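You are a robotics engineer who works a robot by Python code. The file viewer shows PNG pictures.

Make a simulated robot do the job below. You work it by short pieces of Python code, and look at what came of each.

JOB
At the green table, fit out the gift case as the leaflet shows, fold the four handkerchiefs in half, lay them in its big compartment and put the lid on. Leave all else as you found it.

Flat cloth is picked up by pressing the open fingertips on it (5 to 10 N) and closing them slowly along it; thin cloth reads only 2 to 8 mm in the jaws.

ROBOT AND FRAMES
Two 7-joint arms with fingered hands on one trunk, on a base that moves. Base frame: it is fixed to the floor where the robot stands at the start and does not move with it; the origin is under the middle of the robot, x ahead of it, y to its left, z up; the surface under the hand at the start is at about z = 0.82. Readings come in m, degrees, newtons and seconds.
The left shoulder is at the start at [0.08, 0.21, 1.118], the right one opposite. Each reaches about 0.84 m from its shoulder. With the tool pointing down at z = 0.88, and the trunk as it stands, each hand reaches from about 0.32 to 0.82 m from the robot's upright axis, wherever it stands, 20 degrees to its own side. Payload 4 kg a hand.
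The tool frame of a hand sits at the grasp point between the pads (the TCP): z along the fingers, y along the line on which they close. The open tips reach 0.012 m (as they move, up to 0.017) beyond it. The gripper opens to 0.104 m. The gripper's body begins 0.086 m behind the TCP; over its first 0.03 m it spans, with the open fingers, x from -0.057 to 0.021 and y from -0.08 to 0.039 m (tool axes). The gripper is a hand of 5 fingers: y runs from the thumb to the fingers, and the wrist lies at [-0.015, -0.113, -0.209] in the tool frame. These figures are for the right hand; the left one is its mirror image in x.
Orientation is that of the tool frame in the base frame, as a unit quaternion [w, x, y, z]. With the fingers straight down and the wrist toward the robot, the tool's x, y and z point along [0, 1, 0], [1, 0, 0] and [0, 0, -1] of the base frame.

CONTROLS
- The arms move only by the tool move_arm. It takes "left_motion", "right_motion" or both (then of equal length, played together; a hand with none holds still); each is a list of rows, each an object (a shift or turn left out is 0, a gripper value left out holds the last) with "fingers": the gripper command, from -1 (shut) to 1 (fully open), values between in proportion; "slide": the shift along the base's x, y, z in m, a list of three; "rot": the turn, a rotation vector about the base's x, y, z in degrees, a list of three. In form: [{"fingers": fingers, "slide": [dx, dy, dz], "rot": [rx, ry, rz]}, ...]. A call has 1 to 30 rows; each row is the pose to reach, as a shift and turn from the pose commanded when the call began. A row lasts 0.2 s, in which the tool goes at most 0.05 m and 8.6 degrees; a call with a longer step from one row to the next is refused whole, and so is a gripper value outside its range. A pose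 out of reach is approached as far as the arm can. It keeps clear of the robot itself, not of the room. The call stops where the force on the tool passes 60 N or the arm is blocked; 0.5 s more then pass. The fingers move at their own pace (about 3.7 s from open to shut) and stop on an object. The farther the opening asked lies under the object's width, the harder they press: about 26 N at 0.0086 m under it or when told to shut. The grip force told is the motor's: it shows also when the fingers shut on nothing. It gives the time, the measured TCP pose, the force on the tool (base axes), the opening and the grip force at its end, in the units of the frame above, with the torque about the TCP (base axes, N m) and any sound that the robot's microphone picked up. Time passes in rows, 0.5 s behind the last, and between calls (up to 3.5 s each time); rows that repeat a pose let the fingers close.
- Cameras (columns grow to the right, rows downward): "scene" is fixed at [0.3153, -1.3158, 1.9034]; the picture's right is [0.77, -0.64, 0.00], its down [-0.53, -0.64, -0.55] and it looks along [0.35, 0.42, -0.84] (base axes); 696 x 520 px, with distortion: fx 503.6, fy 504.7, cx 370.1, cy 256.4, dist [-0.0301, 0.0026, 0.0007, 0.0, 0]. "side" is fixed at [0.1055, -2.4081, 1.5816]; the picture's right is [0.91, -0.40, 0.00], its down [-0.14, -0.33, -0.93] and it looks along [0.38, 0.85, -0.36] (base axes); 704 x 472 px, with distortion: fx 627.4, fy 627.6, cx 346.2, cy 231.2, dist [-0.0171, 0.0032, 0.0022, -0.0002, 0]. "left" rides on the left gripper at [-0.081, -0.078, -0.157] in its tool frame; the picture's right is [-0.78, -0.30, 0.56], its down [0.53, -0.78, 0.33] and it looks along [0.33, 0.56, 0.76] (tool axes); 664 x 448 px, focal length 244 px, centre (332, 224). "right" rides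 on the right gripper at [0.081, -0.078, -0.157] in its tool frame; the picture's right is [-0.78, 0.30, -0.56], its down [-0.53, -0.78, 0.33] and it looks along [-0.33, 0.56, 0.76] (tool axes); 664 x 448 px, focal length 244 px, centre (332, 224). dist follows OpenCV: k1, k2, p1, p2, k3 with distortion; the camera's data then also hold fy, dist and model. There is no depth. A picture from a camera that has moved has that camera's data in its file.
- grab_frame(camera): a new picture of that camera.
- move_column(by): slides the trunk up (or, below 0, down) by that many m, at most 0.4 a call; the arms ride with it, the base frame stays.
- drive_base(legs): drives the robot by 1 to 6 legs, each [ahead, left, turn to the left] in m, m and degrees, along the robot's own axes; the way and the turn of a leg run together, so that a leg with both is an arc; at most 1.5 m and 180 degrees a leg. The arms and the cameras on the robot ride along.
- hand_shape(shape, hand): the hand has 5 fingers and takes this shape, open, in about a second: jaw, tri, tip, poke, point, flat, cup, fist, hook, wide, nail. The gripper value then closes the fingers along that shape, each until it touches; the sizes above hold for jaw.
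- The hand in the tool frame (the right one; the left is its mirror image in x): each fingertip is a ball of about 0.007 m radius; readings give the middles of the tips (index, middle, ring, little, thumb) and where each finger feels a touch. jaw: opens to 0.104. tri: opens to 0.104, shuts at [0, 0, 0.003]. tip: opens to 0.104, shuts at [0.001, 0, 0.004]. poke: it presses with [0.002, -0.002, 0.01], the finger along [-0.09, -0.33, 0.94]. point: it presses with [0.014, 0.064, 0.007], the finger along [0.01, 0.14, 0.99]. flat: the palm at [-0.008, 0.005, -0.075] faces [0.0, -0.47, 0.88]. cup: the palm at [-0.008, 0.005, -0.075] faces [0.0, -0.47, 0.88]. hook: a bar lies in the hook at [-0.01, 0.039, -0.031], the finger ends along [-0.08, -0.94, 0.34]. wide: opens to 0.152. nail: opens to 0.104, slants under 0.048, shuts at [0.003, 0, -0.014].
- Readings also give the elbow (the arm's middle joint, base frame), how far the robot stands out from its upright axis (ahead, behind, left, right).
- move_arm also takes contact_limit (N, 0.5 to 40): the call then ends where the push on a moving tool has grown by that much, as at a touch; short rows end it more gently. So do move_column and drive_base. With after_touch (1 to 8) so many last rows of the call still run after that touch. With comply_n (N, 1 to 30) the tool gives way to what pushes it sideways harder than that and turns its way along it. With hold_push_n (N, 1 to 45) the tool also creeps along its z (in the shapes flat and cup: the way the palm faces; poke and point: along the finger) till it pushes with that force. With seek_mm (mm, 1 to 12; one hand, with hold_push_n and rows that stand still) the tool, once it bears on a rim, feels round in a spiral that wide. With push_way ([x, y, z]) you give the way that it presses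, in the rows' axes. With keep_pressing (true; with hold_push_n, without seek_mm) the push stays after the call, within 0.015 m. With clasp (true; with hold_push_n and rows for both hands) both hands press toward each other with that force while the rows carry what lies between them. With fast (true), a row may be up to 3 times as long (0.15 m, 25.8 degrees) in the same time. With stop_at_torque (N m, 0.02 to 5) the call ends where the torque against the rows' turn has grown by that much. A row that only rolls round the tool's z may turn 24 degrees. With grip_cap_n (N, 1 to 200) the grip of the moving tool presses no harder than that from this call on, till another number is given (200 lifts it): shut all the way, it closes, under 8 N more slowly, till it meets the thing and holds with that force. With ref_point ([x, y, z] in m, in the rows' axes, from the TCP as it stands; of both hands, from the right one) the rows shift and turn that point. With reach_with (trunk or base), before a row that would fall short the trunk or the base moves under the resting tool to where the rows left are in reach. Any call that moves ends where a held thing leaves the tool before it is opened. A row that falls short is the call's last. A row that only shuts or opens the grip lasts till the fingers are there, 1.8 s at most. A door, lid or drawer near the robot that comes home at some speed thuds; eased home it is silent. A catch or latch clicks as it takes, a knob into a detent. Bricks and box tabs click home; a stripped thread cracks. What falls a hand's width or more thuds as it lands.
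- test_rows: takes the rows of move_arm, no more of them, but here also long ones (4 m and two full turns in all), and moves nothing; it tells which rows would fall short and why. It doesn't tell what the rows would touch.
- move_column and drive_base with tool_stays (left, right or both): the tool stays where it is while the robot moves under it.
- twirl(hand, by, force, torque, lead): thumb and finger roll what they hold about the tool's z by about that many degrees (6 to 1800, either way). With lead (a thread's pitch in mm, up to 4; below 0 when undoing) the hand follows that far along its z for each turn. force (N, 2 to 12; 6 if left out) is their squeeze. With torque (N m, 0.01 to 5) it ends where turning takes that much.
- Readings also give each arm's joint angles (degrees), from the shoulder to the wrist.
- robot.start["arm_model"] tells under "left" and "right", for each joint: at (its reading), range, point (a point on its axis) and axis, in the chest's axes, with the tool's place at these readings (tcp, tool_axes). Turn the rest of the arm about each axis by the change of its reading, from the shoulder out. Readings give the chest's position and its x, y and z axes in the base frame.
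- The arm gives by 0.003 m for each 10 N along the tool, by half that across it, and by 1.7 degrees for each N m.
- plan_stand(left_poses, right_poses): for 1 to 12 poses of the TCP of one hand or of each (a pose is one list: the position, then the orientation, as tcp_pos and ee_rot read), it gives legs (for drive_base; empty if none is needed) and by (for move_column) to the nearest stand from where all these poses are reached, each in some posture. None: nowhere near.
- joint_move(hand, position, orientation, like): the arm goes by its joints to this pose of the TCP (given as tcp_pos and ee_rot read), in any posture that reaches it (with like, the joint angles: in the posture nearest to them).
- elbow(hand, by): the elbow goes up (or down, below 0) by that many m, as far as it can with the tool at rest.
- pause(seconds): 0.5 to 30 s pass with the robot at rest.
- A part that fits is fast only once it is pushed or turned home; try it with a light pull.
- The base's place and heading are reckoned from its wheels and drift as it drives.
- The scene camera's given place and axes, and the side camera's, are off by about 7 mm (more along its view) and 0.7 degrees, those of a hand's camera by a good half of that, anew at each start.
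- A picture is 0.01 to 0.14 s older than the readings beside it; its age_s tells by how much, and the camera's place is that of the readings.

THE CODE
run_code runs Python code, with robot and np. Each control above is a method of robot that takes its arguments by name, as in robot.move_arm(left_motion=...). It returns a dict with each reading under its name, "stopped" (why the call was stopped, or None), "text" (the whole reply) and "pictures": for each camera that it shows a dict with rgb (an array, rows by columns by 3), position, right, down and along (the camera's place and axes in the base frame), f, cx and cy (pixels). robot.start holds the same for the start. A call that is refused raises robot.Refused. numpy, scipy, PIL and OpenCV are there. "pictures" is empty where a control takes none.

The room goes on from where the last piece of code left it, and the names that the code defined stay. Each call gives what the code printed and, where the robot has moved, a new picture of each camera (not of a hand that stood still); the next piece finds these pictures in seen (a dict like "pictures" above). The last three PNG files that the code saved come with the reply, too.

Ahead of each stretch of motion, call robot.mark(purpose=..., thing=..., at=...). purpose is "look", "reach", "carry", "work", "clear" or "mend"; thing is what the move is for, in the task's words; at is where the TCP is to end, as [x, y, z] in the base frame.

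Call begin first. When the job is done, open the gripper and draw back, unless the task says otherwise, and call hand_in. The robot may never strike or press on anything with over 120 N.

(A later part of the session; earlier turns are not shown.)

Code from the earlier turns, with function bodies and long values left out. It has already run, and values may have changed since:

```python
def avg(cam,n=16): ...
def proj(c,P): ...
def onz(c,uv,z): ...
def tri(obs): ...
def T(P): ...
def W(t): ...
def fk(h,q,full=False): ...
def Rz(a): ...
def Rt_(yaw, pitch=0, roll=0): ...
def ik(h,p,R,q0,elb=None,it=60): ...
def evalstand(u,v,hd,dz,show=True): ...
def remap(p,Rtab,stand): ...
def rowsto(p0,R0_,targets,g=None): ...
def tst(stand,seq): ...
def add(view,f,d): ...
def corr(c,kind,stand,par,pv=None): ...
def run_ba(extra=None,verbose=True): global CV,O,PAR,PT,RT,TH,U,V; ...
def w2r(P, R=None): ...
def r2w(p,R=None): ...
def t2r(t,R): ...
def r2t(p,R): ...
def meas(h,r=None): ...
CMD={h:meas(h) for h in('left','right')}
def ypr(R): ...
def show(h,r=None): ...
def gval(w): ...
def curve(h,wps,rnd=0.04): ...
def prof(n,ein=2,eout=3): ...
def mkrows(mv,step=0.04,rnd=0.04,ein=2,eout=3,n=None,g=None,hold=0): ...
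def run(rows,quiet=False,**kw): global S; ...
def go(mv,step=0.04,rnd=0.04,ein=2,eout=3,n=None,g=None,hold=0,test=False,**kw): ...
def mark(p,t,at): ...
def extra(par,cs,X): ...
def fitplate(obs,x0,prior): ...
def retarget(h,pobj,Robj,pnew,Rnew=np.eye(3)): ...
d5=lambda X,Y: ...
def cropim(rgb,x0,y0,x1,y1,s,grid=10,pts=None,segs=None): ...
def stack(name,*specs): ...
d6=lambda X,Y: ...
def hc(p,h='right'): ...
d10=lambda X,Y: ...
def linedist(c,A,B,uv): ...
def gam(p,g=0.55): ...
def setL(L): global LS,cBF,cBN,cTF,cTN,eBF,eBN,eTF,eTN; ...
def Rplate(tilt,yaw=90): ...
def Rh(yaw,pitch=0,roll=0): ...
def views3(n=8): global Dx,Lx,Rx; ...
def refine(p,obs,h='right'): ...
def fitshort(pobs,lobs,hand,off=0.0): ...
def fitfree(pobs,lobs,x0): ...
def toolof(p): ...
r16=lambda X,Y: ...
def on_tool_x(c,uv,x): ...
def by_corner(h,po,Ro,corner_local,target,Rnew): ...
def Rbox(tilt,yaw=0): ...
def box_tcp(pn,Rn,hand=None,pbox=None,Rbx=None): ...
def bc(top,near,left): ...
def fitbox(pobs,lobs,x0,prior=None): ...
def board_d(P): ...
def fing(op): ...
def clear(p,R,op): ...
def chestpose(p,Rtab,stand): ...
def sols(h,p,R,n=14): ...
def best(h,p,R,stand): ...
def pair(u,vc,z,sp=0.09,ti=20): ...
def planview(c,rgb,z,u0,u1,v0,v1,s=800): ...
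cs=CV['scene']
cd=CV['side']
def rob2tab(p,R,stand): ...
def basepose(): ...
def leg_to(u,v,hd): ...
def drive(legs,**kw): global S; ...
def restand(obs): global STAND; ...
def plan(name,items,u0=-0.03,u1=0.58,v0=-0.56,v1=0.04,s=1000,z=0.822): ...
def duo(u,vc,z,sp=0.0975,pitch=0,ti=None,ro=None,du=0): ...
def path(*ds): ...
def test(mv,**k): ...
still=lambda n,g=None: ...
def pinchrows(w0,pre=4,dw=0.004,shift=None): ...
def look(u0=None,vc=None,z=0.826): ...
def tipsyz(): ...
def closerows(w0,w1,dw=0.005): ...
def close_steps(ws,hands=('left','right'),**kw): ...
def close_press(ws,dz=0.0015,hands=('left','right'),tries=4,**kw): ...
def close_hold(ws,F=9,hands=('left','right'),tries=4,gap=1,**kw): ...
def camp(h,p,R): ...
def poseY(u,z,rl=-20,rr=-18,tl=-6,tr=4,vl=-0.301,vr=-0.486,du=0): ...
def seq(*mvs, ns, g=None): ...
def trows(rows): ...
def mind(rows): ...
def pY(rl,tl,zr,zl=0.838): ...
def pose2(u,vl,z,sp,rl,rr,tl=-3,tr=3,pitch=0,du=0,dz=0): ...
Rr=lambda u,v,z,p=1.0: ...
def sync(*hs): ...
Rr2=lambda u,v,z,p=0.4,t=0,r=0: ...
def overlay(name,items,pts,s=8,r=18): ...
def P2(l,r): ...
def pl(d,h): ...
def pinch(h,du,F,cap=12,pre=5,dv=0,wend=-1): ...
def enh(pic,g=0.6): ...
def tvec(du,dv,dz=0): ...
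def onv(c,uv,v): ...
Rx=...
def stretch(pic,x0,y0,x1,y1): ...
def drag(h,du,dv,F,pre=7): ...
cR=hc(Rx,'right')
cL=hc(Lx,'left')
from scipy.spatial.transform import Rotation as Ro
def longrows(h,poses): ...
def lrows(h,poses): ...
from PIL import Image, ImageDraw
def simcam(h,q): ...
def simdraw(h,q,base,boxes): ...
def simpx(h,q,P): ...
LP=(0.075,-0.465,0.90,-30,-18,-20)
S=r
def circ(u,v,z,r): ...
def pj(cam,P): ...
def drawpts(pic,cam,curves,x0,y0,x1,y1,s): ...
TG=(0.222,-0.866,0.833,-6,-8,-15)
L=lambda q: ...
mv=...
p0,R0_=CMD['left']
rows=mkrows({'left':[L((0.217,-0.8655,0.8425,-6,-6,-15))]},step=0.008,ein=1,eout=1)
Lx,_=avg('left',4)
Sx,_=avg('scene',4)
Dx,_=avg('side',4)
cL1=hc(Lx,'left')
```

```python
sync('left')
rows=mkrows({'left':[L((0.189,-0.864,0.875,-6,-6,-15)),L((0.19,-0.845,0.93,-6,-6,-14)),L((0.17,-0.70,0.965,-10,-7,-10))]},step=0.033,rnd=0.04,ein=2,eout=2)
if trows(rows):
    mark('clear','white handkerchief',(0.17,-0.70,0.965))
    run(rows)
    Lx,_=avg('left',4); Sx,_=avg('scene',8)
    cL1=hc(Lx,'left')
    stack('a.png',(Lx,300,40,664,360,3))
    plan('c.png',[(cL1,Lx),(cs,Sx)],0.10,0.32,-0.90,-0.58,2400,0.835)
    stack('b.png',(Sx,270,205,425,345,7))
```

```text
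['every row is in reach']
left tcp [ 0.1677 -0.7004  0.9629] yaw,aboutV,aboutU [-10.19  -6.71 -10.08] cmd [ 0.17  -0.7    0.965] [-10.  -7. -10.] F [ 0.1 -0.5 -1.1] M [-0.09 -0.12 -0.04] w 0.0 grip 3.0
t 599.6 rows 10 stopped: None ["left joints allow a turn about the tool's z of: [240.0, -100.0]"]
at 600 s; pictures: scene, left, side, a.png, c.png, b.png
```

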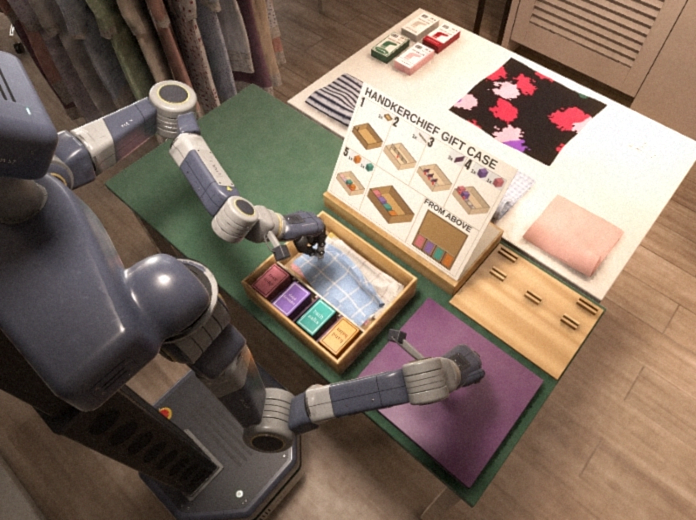

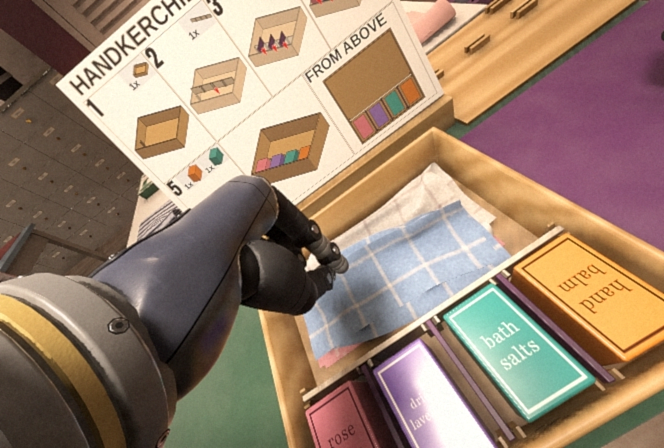

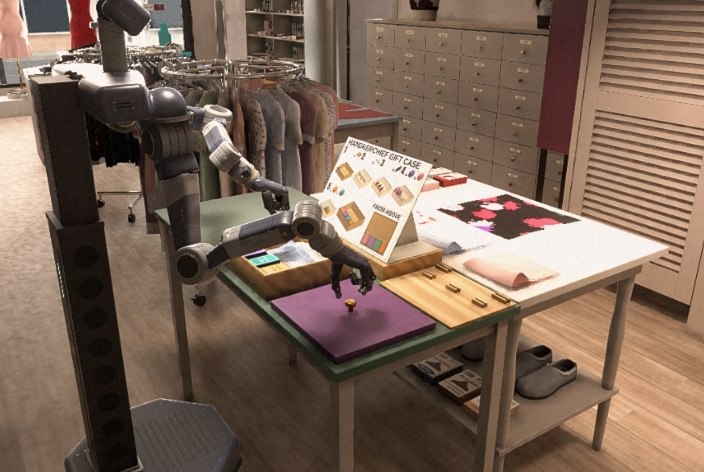

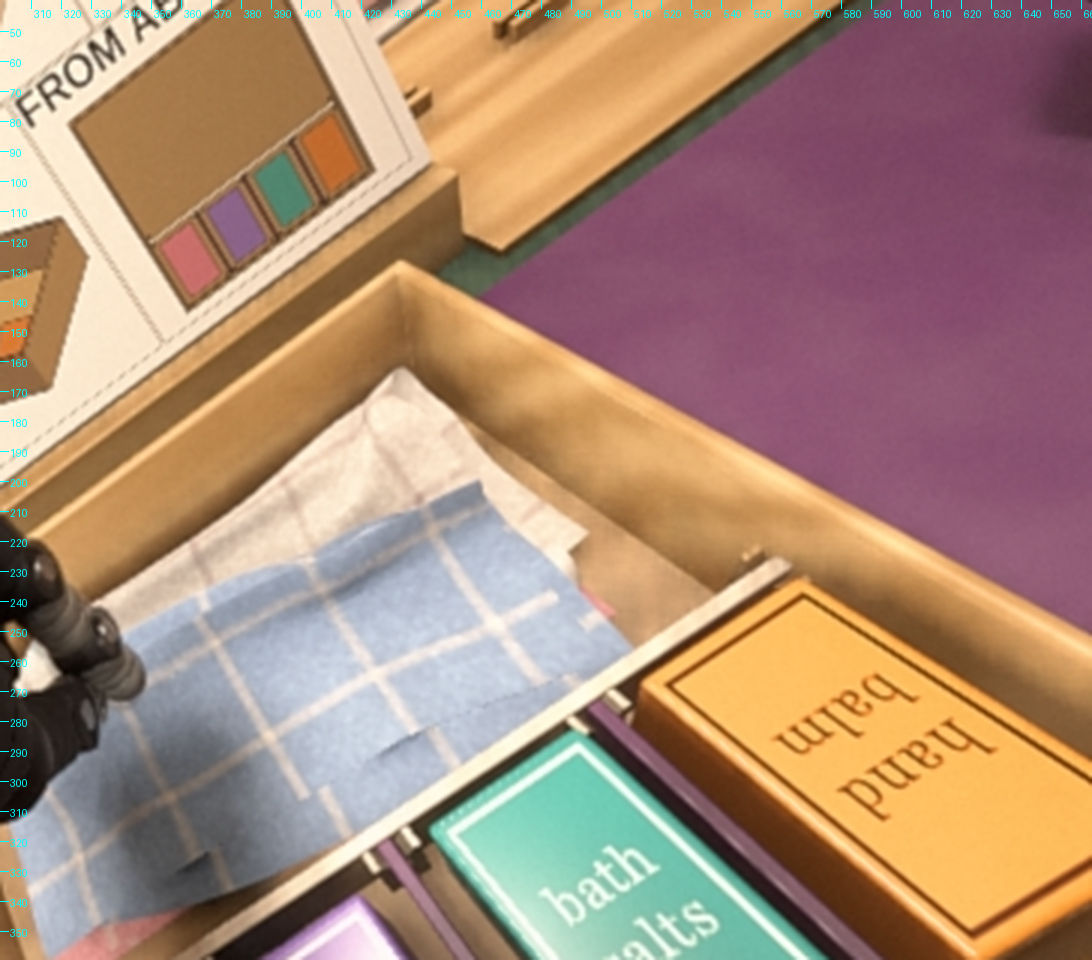

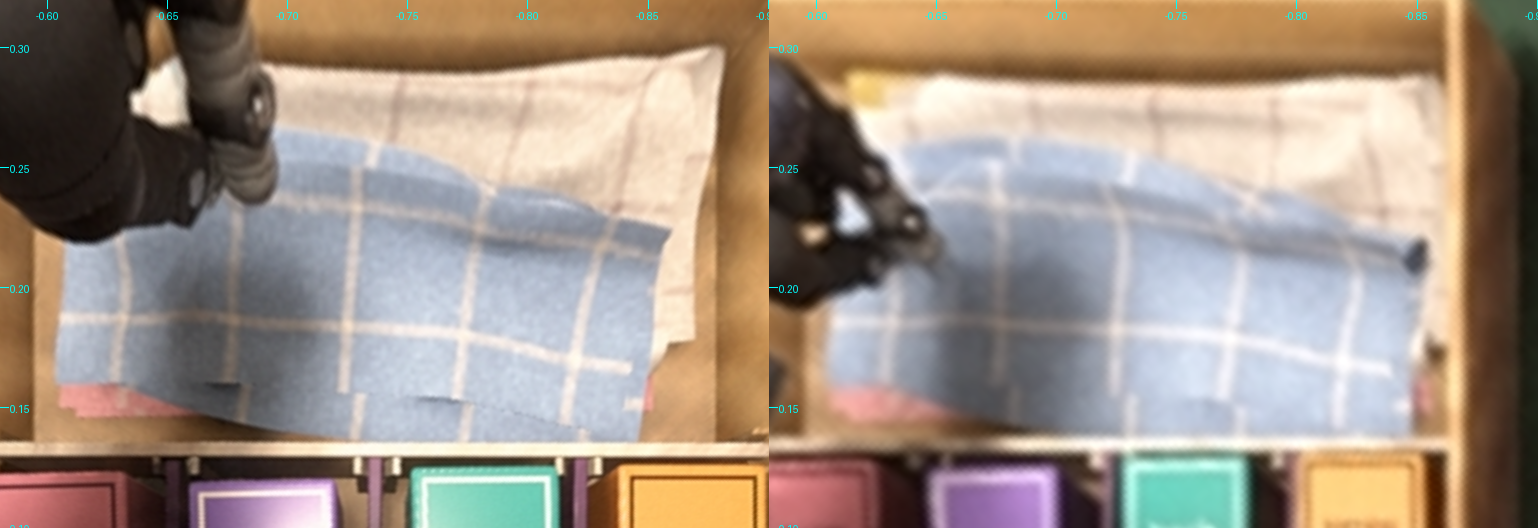

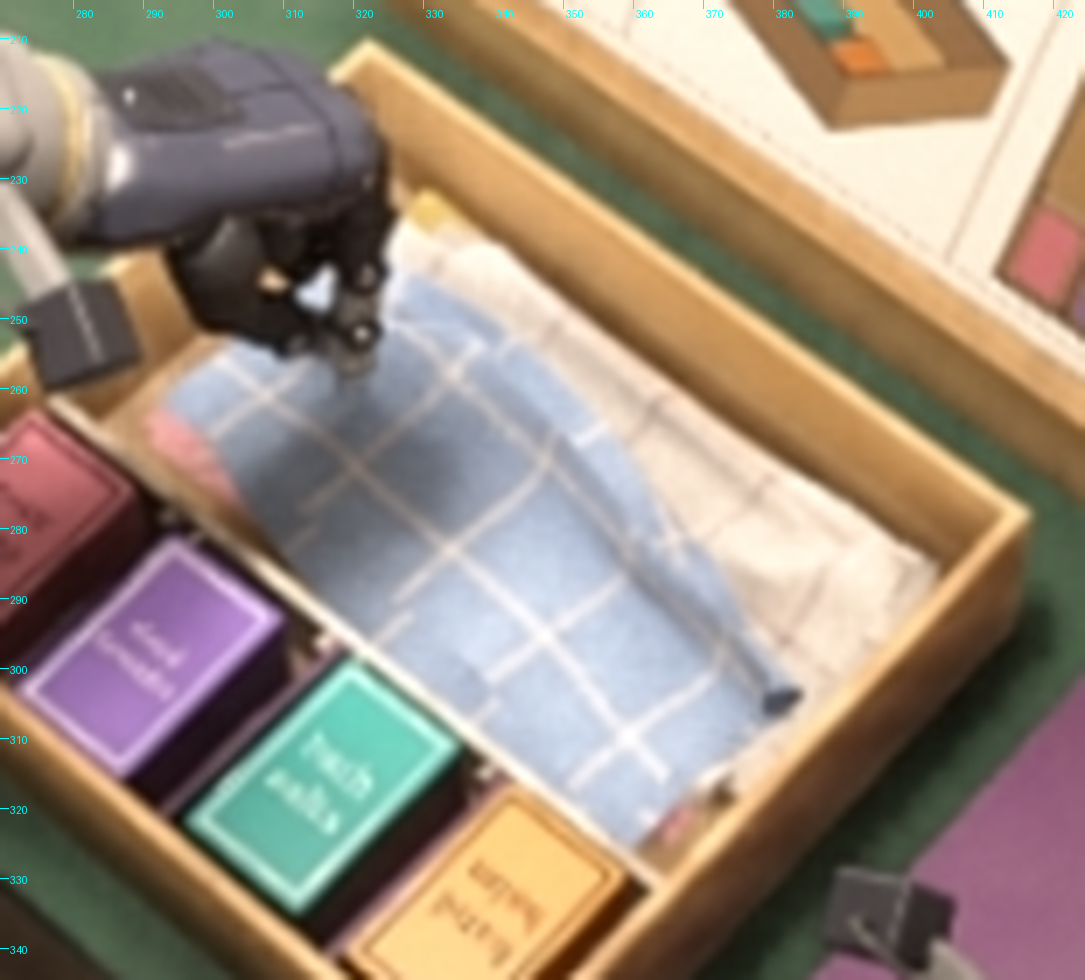

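```python
print(S['left_fingertips'])
GP=(0.1572,-1.0816,0.8655,-10,0,0)
Rr=lambda q:P2(None,q)['right']
mv={'left':[L((0.12,-0.53,0.96,-22,-13,-16)),L(LP)],'right':[Rr(GP)]}
rows=mkrows(mv,step=0.04,rnd=0.06,ein=2,eout=3,g={'left':gval(0.016),'right':gval(0.040)})
print(len(rows['left_motion']),mind(rows))
if trows(rows):
    mark('reach','lid',GP[:3])
    run(rows)
    print(S['right_fingertips'])
    views3()
    R1,L1,D1=Rx,Lx,Dx
    stack('a.png',(Rx,280,200,400,320,6),(Dx,320,270,390,325,10),(Lx,490,10,570,70,9))
```

```text
[[-0.0055, -0.0023, 0.003], [0.0088, -0.0025, -0.0521], [0.0252, -0.0059, -0.059], [0.0363, -0.0075, -0.0645], [0.0061, -0.0011, 0.0003]]
10 [0.279 0.309 0.354 0.399 0.445 0.489 0.529 0.557 0.576 0.586]
['every row is in reach']
left tcp [ 0.0724 -0.4647  0.8977] yaw,aboutV,aboutU [-30.13 -17.58 -19.75] cmd [ 0.075 -0.465  0.9  ] [-30. -18. -20.] F [ 0.6 -0.8  1.4] M [0.04 0.13 0.1 ] w 0.0161 grip 0.1
right tcp [ 0.157  -1.0804  0.8652] yaw,aboutV,aboutU [-9.96 -0.08  0.08] cmd [ 0.1572 -1.0816  0.8655] [-10.   0.   0.] F [0.6 0.  0.6] M [-0.12  0.03 -0.19] w 0.0398 grip 0.1
t 602.8 rows 10 stopped: None ["left joints allow a turn about the tool's z of: [290.0, -100.0]", "right joints allow a turn about the tool's z of: [130.0, -150.0]"]
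[[0.0095, 0.0273, 0.0039], [-0.009, 0.0274, 0.0038], [-0.0254, -0.0078, -0.0564], [-0.0359, -0.0079, -0.0618], [0.0008, -0.0278, 0.0027]]
at 603 s; pictures: scene, right, left, side, a.png
```

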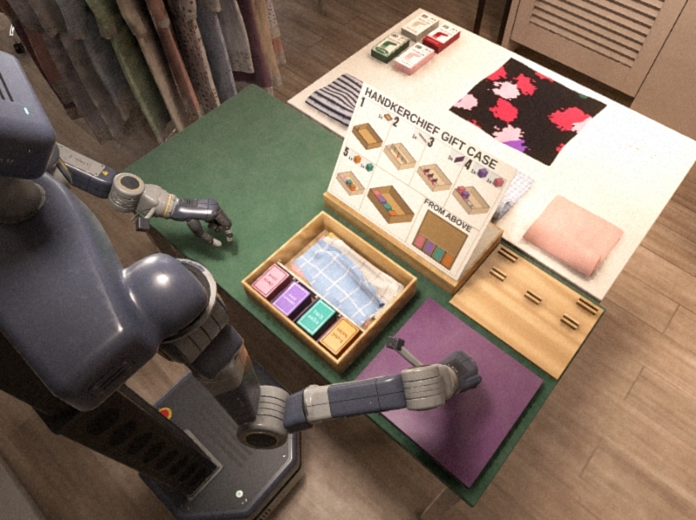

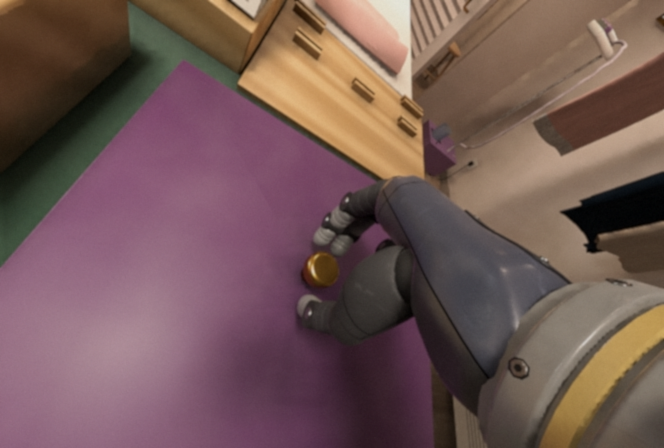

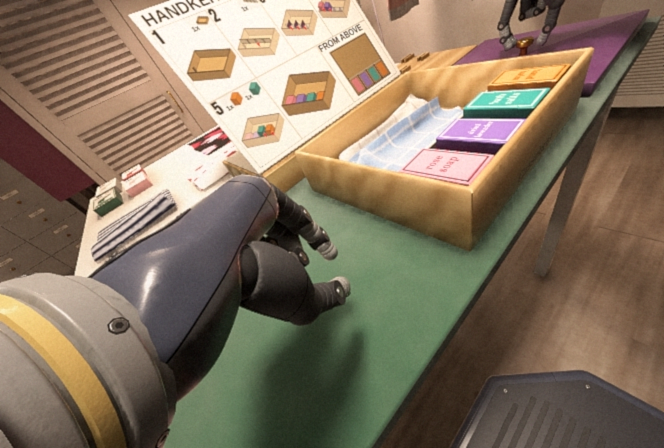

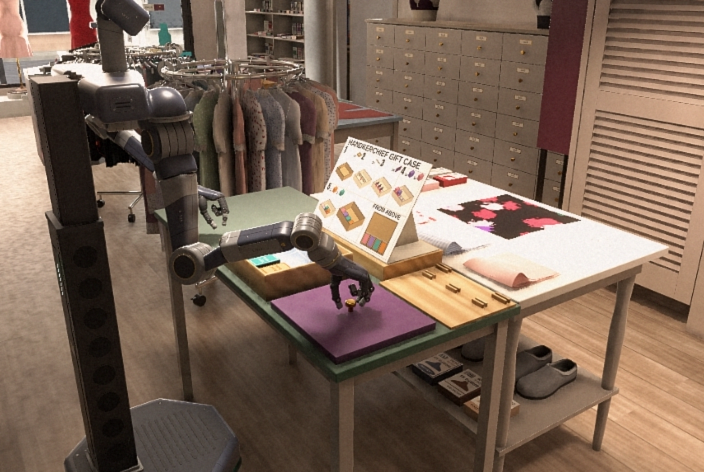

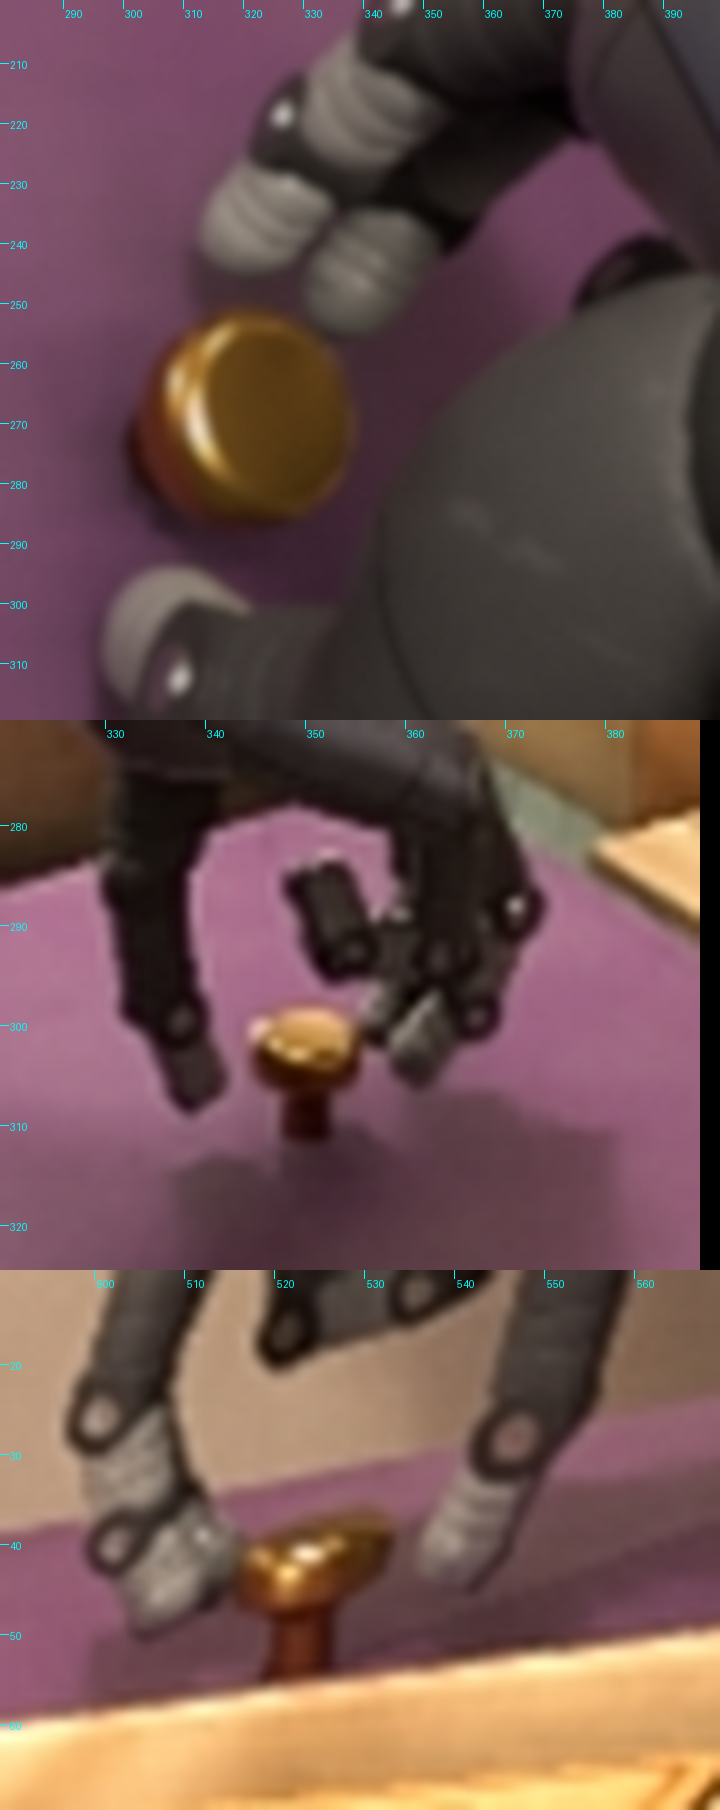

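```python
S1,_=avg('scene',8)
mark('reach','lid',GP[:3])
run({'right_motion':[{'fingers':-1.0}]},grip_cap_n=20)
print(S['right_fingertips']); print([ (k,v) for k,v in S.items() if 'touch' in k])
views3()
R2=Rx
stack('a.png',(Rx,280,200,400,320,6),(Dx,320,270,390,325,10),(Lx,490,10,570,70,9))
```

```text
right tcp [ 0.1572 -1.0802  0.8659] yaw,aboutV,aboutU [-9.96 -0.24  0.08] cmd [ 0.1572 -1.0816  0.8655] [-10.   0.   0.] F [ 1.6 -0.6  1.9] M [ 0.01  0.1  -0.13] w 0.0181 grip 20.3
t 604.7 rows 1 stopped: None ['right_touch: [[0.0068, 0.0119, 0.006], [-0.0073, 0.012, 0.0047], -, -, [-0.0002, -0.0114, 0.0044]]', "right joints allow a turn about the tool's z of: [130.0, -150.0]"]
[[0.01, 0.0157, 0.0039], [-0.01, 0.0165, 0.0039], [-0.0255, -0.0062, -0.0623], [-0.0357, -0.0069, -0.0667], [-0.0004, -0.0177, 0.0037]]
[('right_touch', [[0.0068, 0.0119, 0.006], [-0.0073, 0.012, 0.0047], None, None, [-0.0002, -0.0114, 0.0044]])]
at 605 s; pictures: scene, right, side, a.png
```

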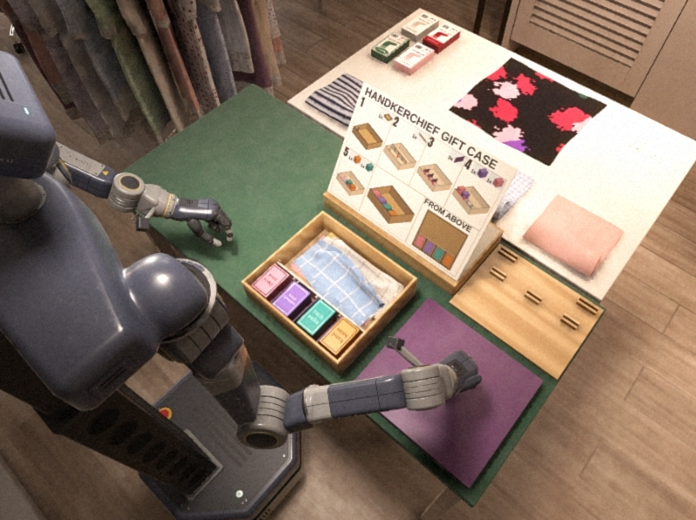

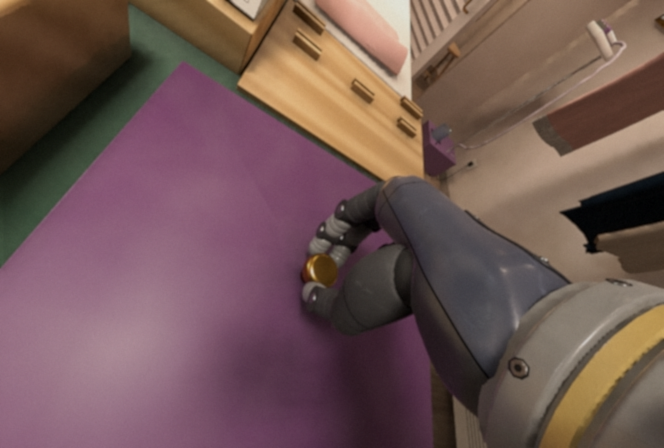

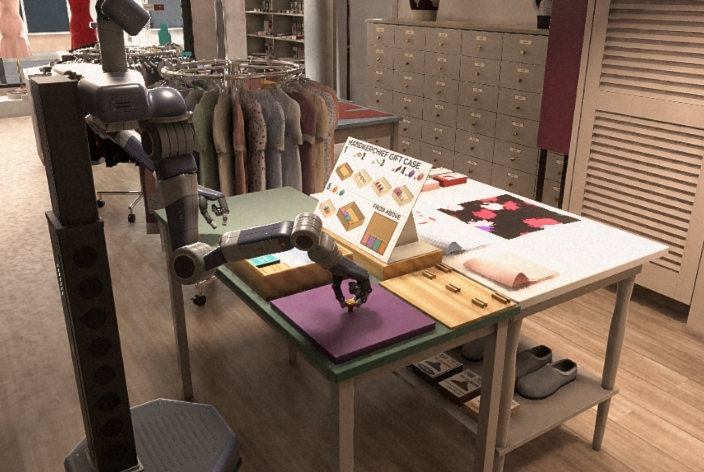

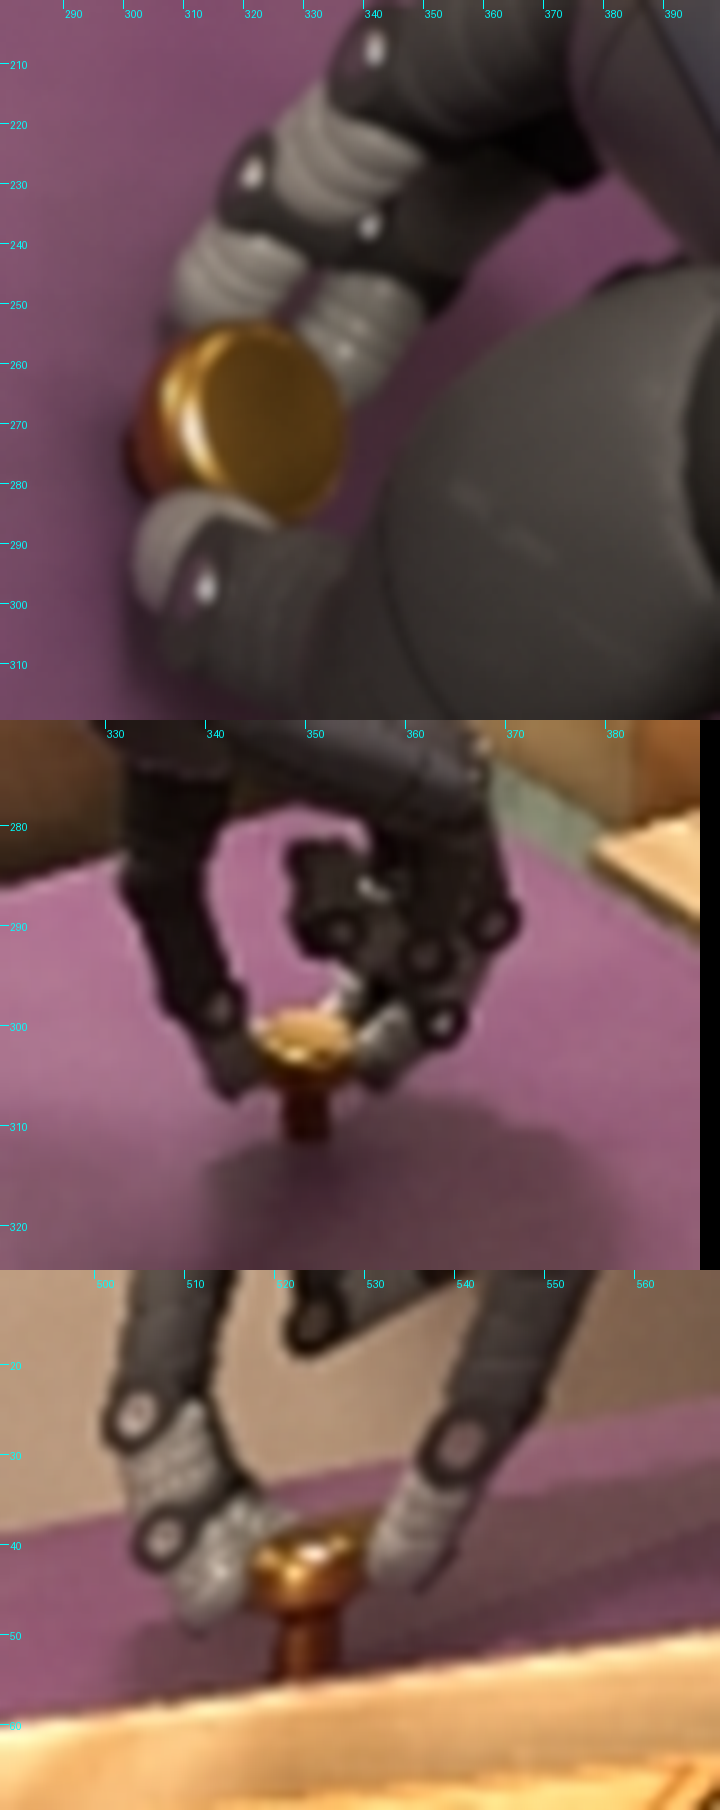

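```python
S2,_=avg('scene',8); L2,D2=Lx,Dx
G0=r2t(np.array(S['right_tcp_pos']),Ro.from_quat(np.roll(S['right_ee_rot'],-1)).as_matrix())
print(G0)
rows=mkrows({'right':[Rr((0.1572,-1.0816,0.9655,-10,0,0))]},step=0.018,ein=3,eout=3)
print([np.round(r_['slide'][2],4) for r_ in rows['right_motion']])
if trows(rows):
    mark('carry','lid',(0.157,-0.7365,0.927))
    run(rows)
    print(S['right_fingertips'],S.get('right_touch'))
    views3(); Sx,_=avg('scene',8)
    R3,L3,D3,S3=Rx,Lx,Dx,Sx
    a=np.clip(R2['rgb'].astype(float)*0.5+R3['rgb'].astype(float)*0.5,0,255).astype(np.uint8)
    Image.fromarray(a).resize((1328,896),Image.LANCZOS).save('a.png')
    stack('b.png',(Dx,200,170,480,380,4))
```

```text
(array([ 0.1572, -1.0802,  0.8659]), array([[ 0.173 ,  0.9849,  0.0044],
       [ 0.9849, -0.173 ,  0.0007],
       [ 0.0015,  0.0042, -1.    ]]))
[np.float64(0.0042), np.float64(0.0125), np.float64(0.025), np.float64(0.0417), np.float64(0.0583), np.float64(0.075), np.float64(0.0875), np.float64(0.0958), np.float64(0.1)]
['every row is in reach']
right tcp [ 0.1575 -1.0809  0.9654] yaw,aboutV,aboutU [-9.96 -0.08  0.08] cmd [ 0.1572 -1.0816  0.9655] [-10.   0.   0.] F [-0.7  0.3 -5.4] M [-0.03 -0.27 -0.22] w 0.0174 grip 19.7
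t 606.9 rows 9 stopped: None ['right_touch: [[0.0077, 0.0123, 0.0053], [-0.0074, 0.0122, 0.0046], -, -, [-0.0002, -0.0134, 0.0049]]', "right joints allow a turn about the tool's z of: [220.0, -160.0]"]
[[0.0085, 0.0163, 0.0039], [-0.01, 0.0165, 0.0039], [-0.0248, -0.0035, -0.0652], [-0.0374, -0.0065, -0.071], [-0.0004, -0.0177, 0.0037]] [[0.0077, 0.0123, 0.0053], [-0.0074, 0.0122, 0.0046], None, None, [-0.0002, -0.0134, 0.0049]]
at 607 s; pictures: scene, right, side, a.png, b.png
```

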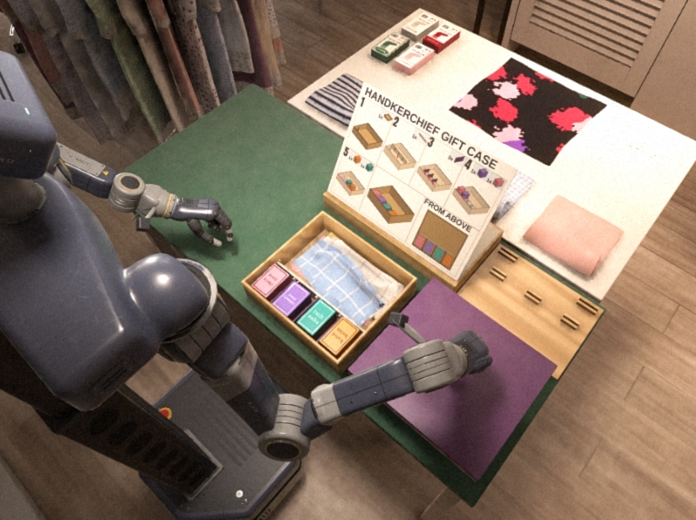

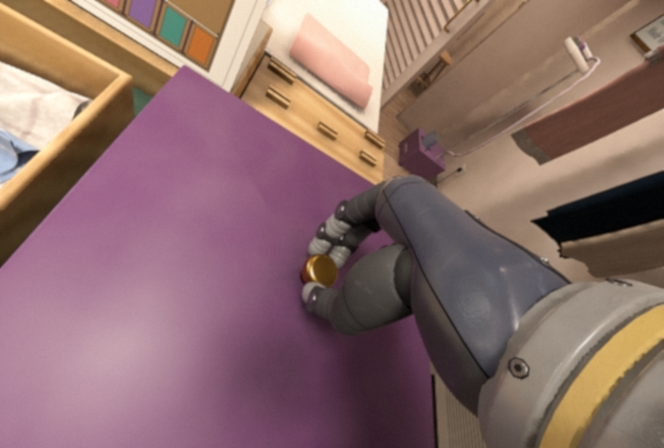

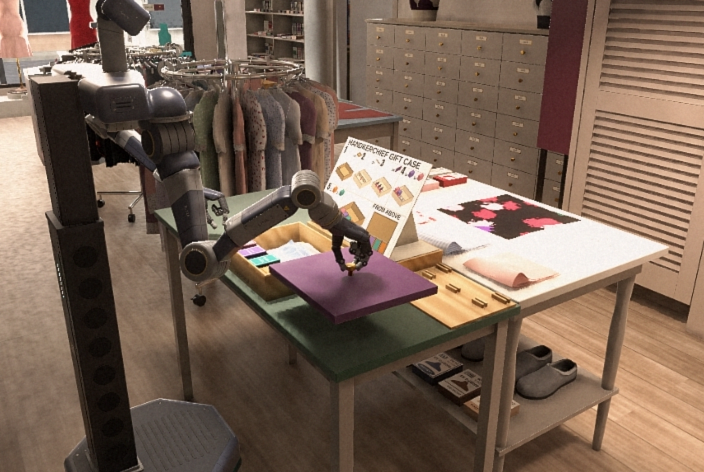

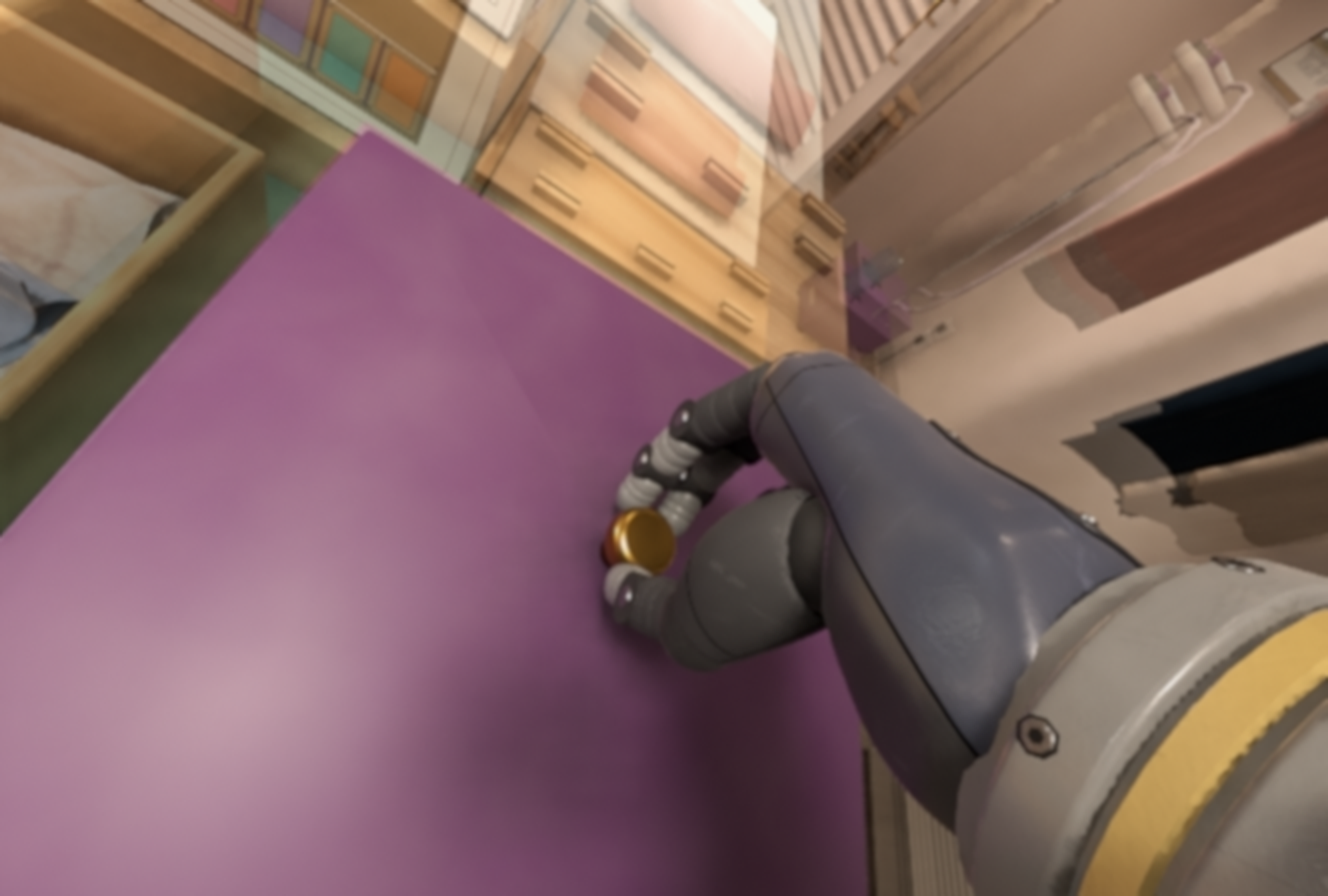

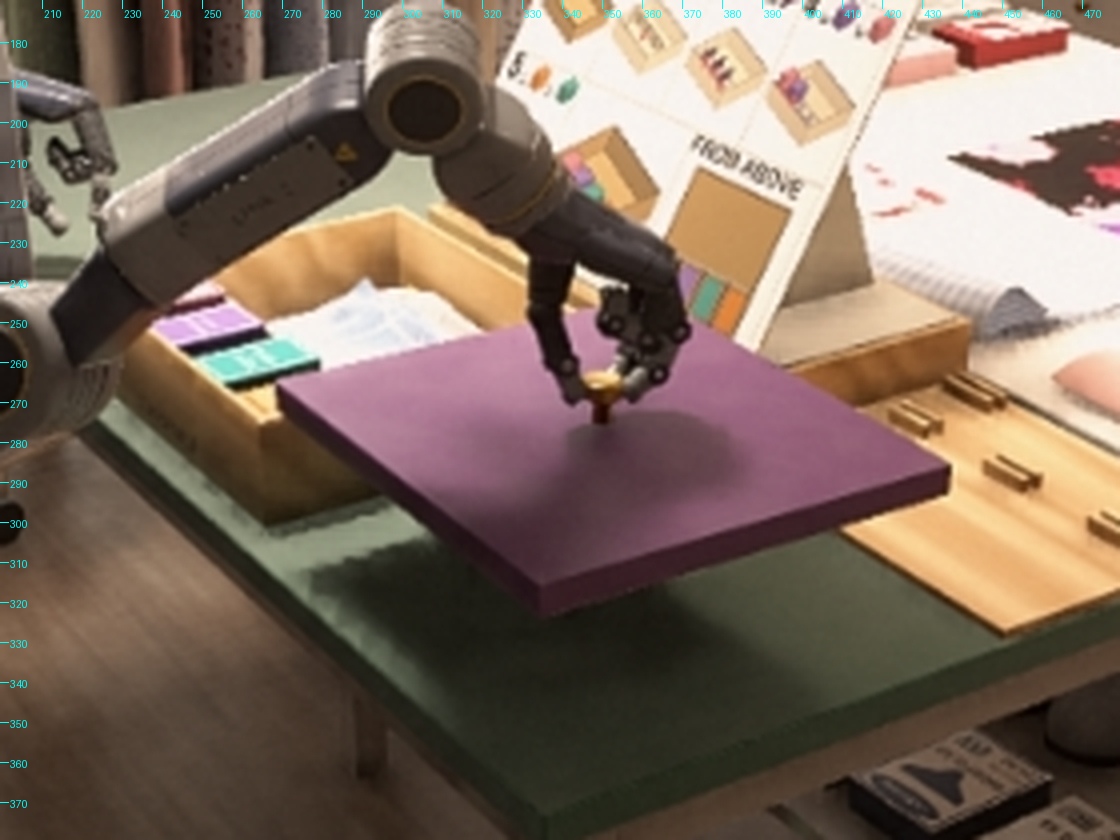

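```python
from scipy.ndimage import map_coordinates
from scipy.optimize import least_squares
W0=W(np.zeros(3)); WA=np.array([W(e)-W0 for e in np.eye(3)]).T
def Wm(P): return np.asarray(P)@WA.T+W0
def camadj(c,x):
    c=dict(c); Rm=Ro.from_rotvec(np.radians(x[:3])).as_matrix()
    for k in ('right','down','along'): c[k]=Rm@np.asarray(c[k])
    c['position']=np.asarray(c['position'])+np.asarray(x[3:6])*1e-3
    return c
def pjm(c,P): return np.asarray(proj(c,Wm(P))).reshape(-1,2)
def boxc(x,d):
    # x: u,v,ztop, rx,ry,rz (deg);  d: Lu,Lv,H -> corners nl,fl,fr,nr top then bottom
    c=np.array([[-1,1],[1,1],[1,-1],[-1,-1]])*np.array(d[:2])/2
    P=np.vstack([np.c_[c,np.zeros(4)],np.c_[c,-d[2]*np.ones(4)]])
    return P@Ro.from_rotvec(np.radians(x[3:6])).as_matrix().T+np.array(x[:3])
def silh(c,C):
    from scipy.spatial import ConvexHull
    pos=T(np.asarray(c['position'])); faces={'t':(0,1,2,3),'b':(4,5,6,7),'l':(0,1,5,4),'f':(1,2,6,5),'r':(2,3,7,6),'n':(3,0,4,7)}
    cen=C.mean(0); cnt={}
    for f in faces.values():
        m=C[list(f)].mean(0)
        if (m-cen)@(pos-m)>0:
            for i in range(4):
                e=tuple(sorted((f[i],f[(i+1)%4]))); cnt[e]=cnt.get(e,0)+1
    return [e for e,n in cnt.items() if n==1],[e for e,n in cnt.items() if n==2]
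def ispurple(a): return (a[0]>a[1]*1.22)&(a[2]>a[1]*1.12)
def iswood(a): return (a[0]>a[1]*1.08)&(a[1]>a[2]*1.22)
def isgreen(a): return (a[1]>a[0]*1.0)&(a[1]>a[2]*1.0)
def edgeobs(c,rgb,C,edges,test,w=3.5,sp=4,thr=6):
    rgb=rgb.astype(float); out=[]; cen=C.mean(0); H,Wd=rgb.shape[:2]
    pos=T(np.asarray(c['position'])); al=WA.T@np.asarray(c['along'])
    for i,j in edges:
        ss=np.linspace(0,1,400); P=C[i]+np.outer(ss,C[j]-C[i]); ok=(P-pos)@al>0.04
        ss=ss[ok]
        if len(ss)<3: continue
        q=pjm(c,P[ok]); Lp=np.r_[0,np.cumsum(np.linalg.norm(np.diff(q,axis=0),axis=1))]
        if Lp[-1]<6: continue
        for l in np.arange(3,Lp[-1]-2.9,sp if Lp[-1]>40 else 1.5):
            s=np.interp(l,Lp,ss); P0=C[i]+s*(C[j]-C[i]); a,b,cc=pjm(c,np.array([P0,P0+0.002*(C[j]-C[i]),P0+0.01*(cen-P0)]))
            if not(6<a[0]<Wd-6 and 6<a[1]<H-6): continue
            t=(b-a)/np.linalg.norm(b-a); n=np.array([-t[1],t[0]])
            if n@(cc-a)>0: n=-n
            ds=np.arange(-w-2,w+2.01,0.25)
            pts=a+ds[:,None,None]*n+np.array([-1,0,1.])[None,:,None]*t-0.5
            pr=np.stack([map_coordinates(rgb[...,k],[pts[...,1],pts[...,0]],order=1,mode='nearest').mean(1) for k in range(3)],1)
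            g=np.linalg.norm(pr[4:]-pr[:-4],axis=1); dg=ds[2:-2]
            m=np.abs(dg)<=w; k=np.argmax(g*m)
            if g[k]<thr or abs(dg[k])>w-0.3: continue
            mm=np.abs(dg-dg[k])<=1.5; ww=np.clip(g-0.4*g[k],0,None)*mm; d0=(ww@dg)/ww.sum()
            inn=np.array([np.interp(d0-2,ds,pr[:,k_]) for k_ in range(3)]); ou=np.array([np.interp(d0+2,ds,pr[:,k_]) for k_ in range(3)])
            if test(inn,ou): out.append((i,j,s,a+d0*n,n))
    return out
tl=lambda i,o: ispurple(i) and not ispurple(o)
tc=lambda i,o: iswood(i) and (isgreen(o) or ispurple(o))
def resid(c,C,obs):
    if not obs: return np.zeros(0)
    P=np.array([C[i]+s*(C[j]-C[i]) for i,j,s,_,_ in obs]); q=pjm(c,P)
    return np.einsum('ij,ij->i',np.array([o[3] for o in obs])-q,np.array([o[4] for o in obs]))
def rep(nm,c,C,obs):
    r=resid(c,C,obs); d={}
    for o,x in zip(obs,r): d.setdefault((o[0],o[1]),[]).append(x)
    print(nm,{k:(len(v),round(float(np.median(v)),2)) for k,v in d.items()})
xc=np.array([0.1585,-0.7362,0.897,0,0,0]); dc=np.array([0.273,0.3035,0.077])
xl=np.array([0.1589,-1.081,0.8405,0,0,0.1]); dl=np.array([0.283,0.3145,0.02])
V1={'S':(cs,S1),'D':(cd,D1),'L':(hc(L1,'left'),L1),'R':(hc(R1,'right'),R1)}
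OB1={}
for k,(c,p) in V1.items():
    Cl=boxc(xl,dl); Cc=boxc(xc,dc)
    ol=edgeobs(c,p['rgb'],Cl,silh(c,Cl)[0],tl); oc=edgeobs(c,p['rgb'],Cc,silh(c,Cc)[0],tc)
    OB1[k]=(ol,oc); rep(k+' lid',c,Cl,ol); rep(k+' case',c,Cc,oc)
```

```text
S lid {(0, 1): (23, -0.52), (1, 2): (35, 0.33), (2, 3): (32, 0.77), (4, 7): (18, -1.86)}
S case {(0, 1): (25, -0.58), (1, 2): (28, 0.05), (6, 7): (25, 0.69), (2, 6): (2, 0.67), (0, 4): (3, -0.44), (4, 7): (15, -0.29)}
D lid {(0, 1): (19, -0.09), (2, 6): (1, 0.44), (0, 4): (1, -3.17), (4, 7): (3, -0.21)}
D case {(6, 7): (17, 0.09), (4, 7): (12, -0.23)}
L lid {(1, 2): (3, 0.79), (2, 3): (14, -0.4)}
L case {(2, 3): (19, -0.39), (1, 5): (3, 0.65), (4, 5): (42, 0.85), (4, 7): (27, -0.69), (3, 7): (12, -1.05)}
R lid {(0, 1): (67, 0.41), (1, 2): (57, 0.29), (2, 3): (18, 0.89)}
R case {(6, 7): (42, -0.05), (2, 6): (10, -1.69)}
at 607 s; pictures: none, as the robot has not moved
```

```python
def ispurple(a): return (a[0]>a[1]*1.15)&(a[2]>a[1]*0.99)
TOP=[(0,1),(1,2),(2,3),(0,3)]
def lidobs(k,c,rgb,C,w=2.5):
    s,cr=silh(c,C)
    if k=='S': s=[e for e in s if e in TOP]
    o=edgeobs(c,rgb,C,s,lambda i,o_: ispurple(i) and not ispurple(o_),w=w)
    o+=edgeobs_top(c,rgb,C,[e for e in cr if e in TOP],w)
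    return o
def edgeobs_top(c,rgb,C,es,w):
    Ct=C.copy(); Ct[4:]=C[:4]
    return edgeobs(c,rgb,Ct,es,lambda i,o_: ispurple(i) and i.sum()>1.25*o_.sum(),w=w)
def showobs(name,items):
    ims=[]
    for p,obs,box,s in items:
        x0,y0,x1,y1=box
        im=Image.fromarray(np.clip(p['rgb'],0,255).astype(np.uint8)[y0:y1,x0:x1]).resize(((x1-x0)*s,(y1-y0)*s),Image.LANCZOS); d=ImageDraw.Draw(im)
        for o in obs:
            X,Y=(o[3][0]-x0)*s,(o[3][1]-y0)*s; d.ellipse([X-1.5,Y-1.5,X+1.5,Y+1.5],fill=(0,255,255))
        ims.append(im)
    o=Image.new('RGB',(max(i.width for i in ims),sum(i.height for i in ims))); y=0
    for i in ims: o.paste(i,(0,y)); y+=i.height
    o.save(name)
V3={'S':(cs,S3),'D':(cd,D3),'L':(hc(L3,'left'),L3),'R':(hc(R3,'right'),R3)}
xl3=np.array([0.1589,-1.081,0.9395,0,0.8,0.1])
OB1={};OB3={}
for k,(c,p) in V1.items():
    Cl=boxc(xl,dl); Cc=boxc(xc,dc)
    OB1[k]=(lidobs(k,c,p['rgb'],Cl),edgeobs(c,p['rgb'],Cc,silh(c,Cc)[0],tc,w=2.5))
    rep(k+' lid',c,Cl,OB1[k][0]); rep(k+' case',c,Cc,OB1[k][1])
for k,(c,p) in V3.items():
    Cl=boxc(xl3,dl)
    OB3[k]=(lidobs(k,c,p['rgb'],Cl,w=3.5),[])
    rep(k+' lid3',c,Cl,OB3[k][0])
showobs('a.png',[(S1,OB1['S'][0]+OB1['S'][1],(230,200,560,500),3),(D1,OB1['D'][0]+OB1['D'][1],(200,210,450,375),4)])
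showobs('b.png',[(L1,OB1['L'][0]+OB1['L'][1],(280,0,664,260),3),(D3,OB3['D'][0],(250,230,450,335),5)])
```

```text
S lid {(0, 1): (25, -0.52), (1, 2): (35, 0.33), (2, 3): (32, 0.77), (0, 3): (28, 0.28)}
S case {(0, 1): (26, -0.59), (1, 2): (28, 0.05), (6, 7): (25, 0.69), (2, 6): (3, 0.54), (0, 4): (4, -0.4), (4, 7): (26, -0.32)}
D lid {(0, 1): (18, -0.08), (6, 7): (23, 0.23), (2, 6): (1, 0.44), (4, 7): (7, 0.02), (2, 3): (25, 0.44), (0, 3): (21, 0.11)}
D case {(6, 7): (18, 0.09), (4, 7): (12, -0.23)}
L lid {(1, 2): (8, 0.98), (2, 3): (34, -0.43), (4, 7): (2, -0.06), (3, 7): (4, 0.71), (0, 1): (3, 1.19), (0, 3): (18, 0.5)}
L case {(2, 3): (29, -0.24), (1, 5): (3, 0.65), (4, 5): (42, 0.85), (4, 7): (35, -0.69), (3, 7): (13, -1.06)}
R lid {(0, 1): (67, 0.41), (1, 2): (57, 0.29), (2, 3): (21, 0.9)}
R case {(6, 7): (42, -0.05), (2, 6): (10, -1.69)}
S lid3 {(0, 1): (26, -0.66), (1, 2): (31, -0.49), (2, 3): (34, 0.96), (0, 3): (25, 0.74)}
D lid3 {(0, 1): (16, -0.65), (1, 2): (15, -0.1), (6, 7): (22, 0.28), (2, 6): (1, 0.35), (0, 4): (1, -0.41), (4, 7): (15, 0.16), (2, 3): (25, 0.35), (0, 3): (20, 0.38)}
L lid3 {(1, 2): (14, -0.11), (1, 5): (4, -0.14), (4, 5): (52, 0.93), (4, 7): (1, 0.17), (0, 1): (35, 0.82)}
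R lid3 {(0, 1): (62, -1.43), (1, 2): (57, -1.02), (2, 3): (21, 1.54)}
at 607 s; pictures: a.png, b.png
```

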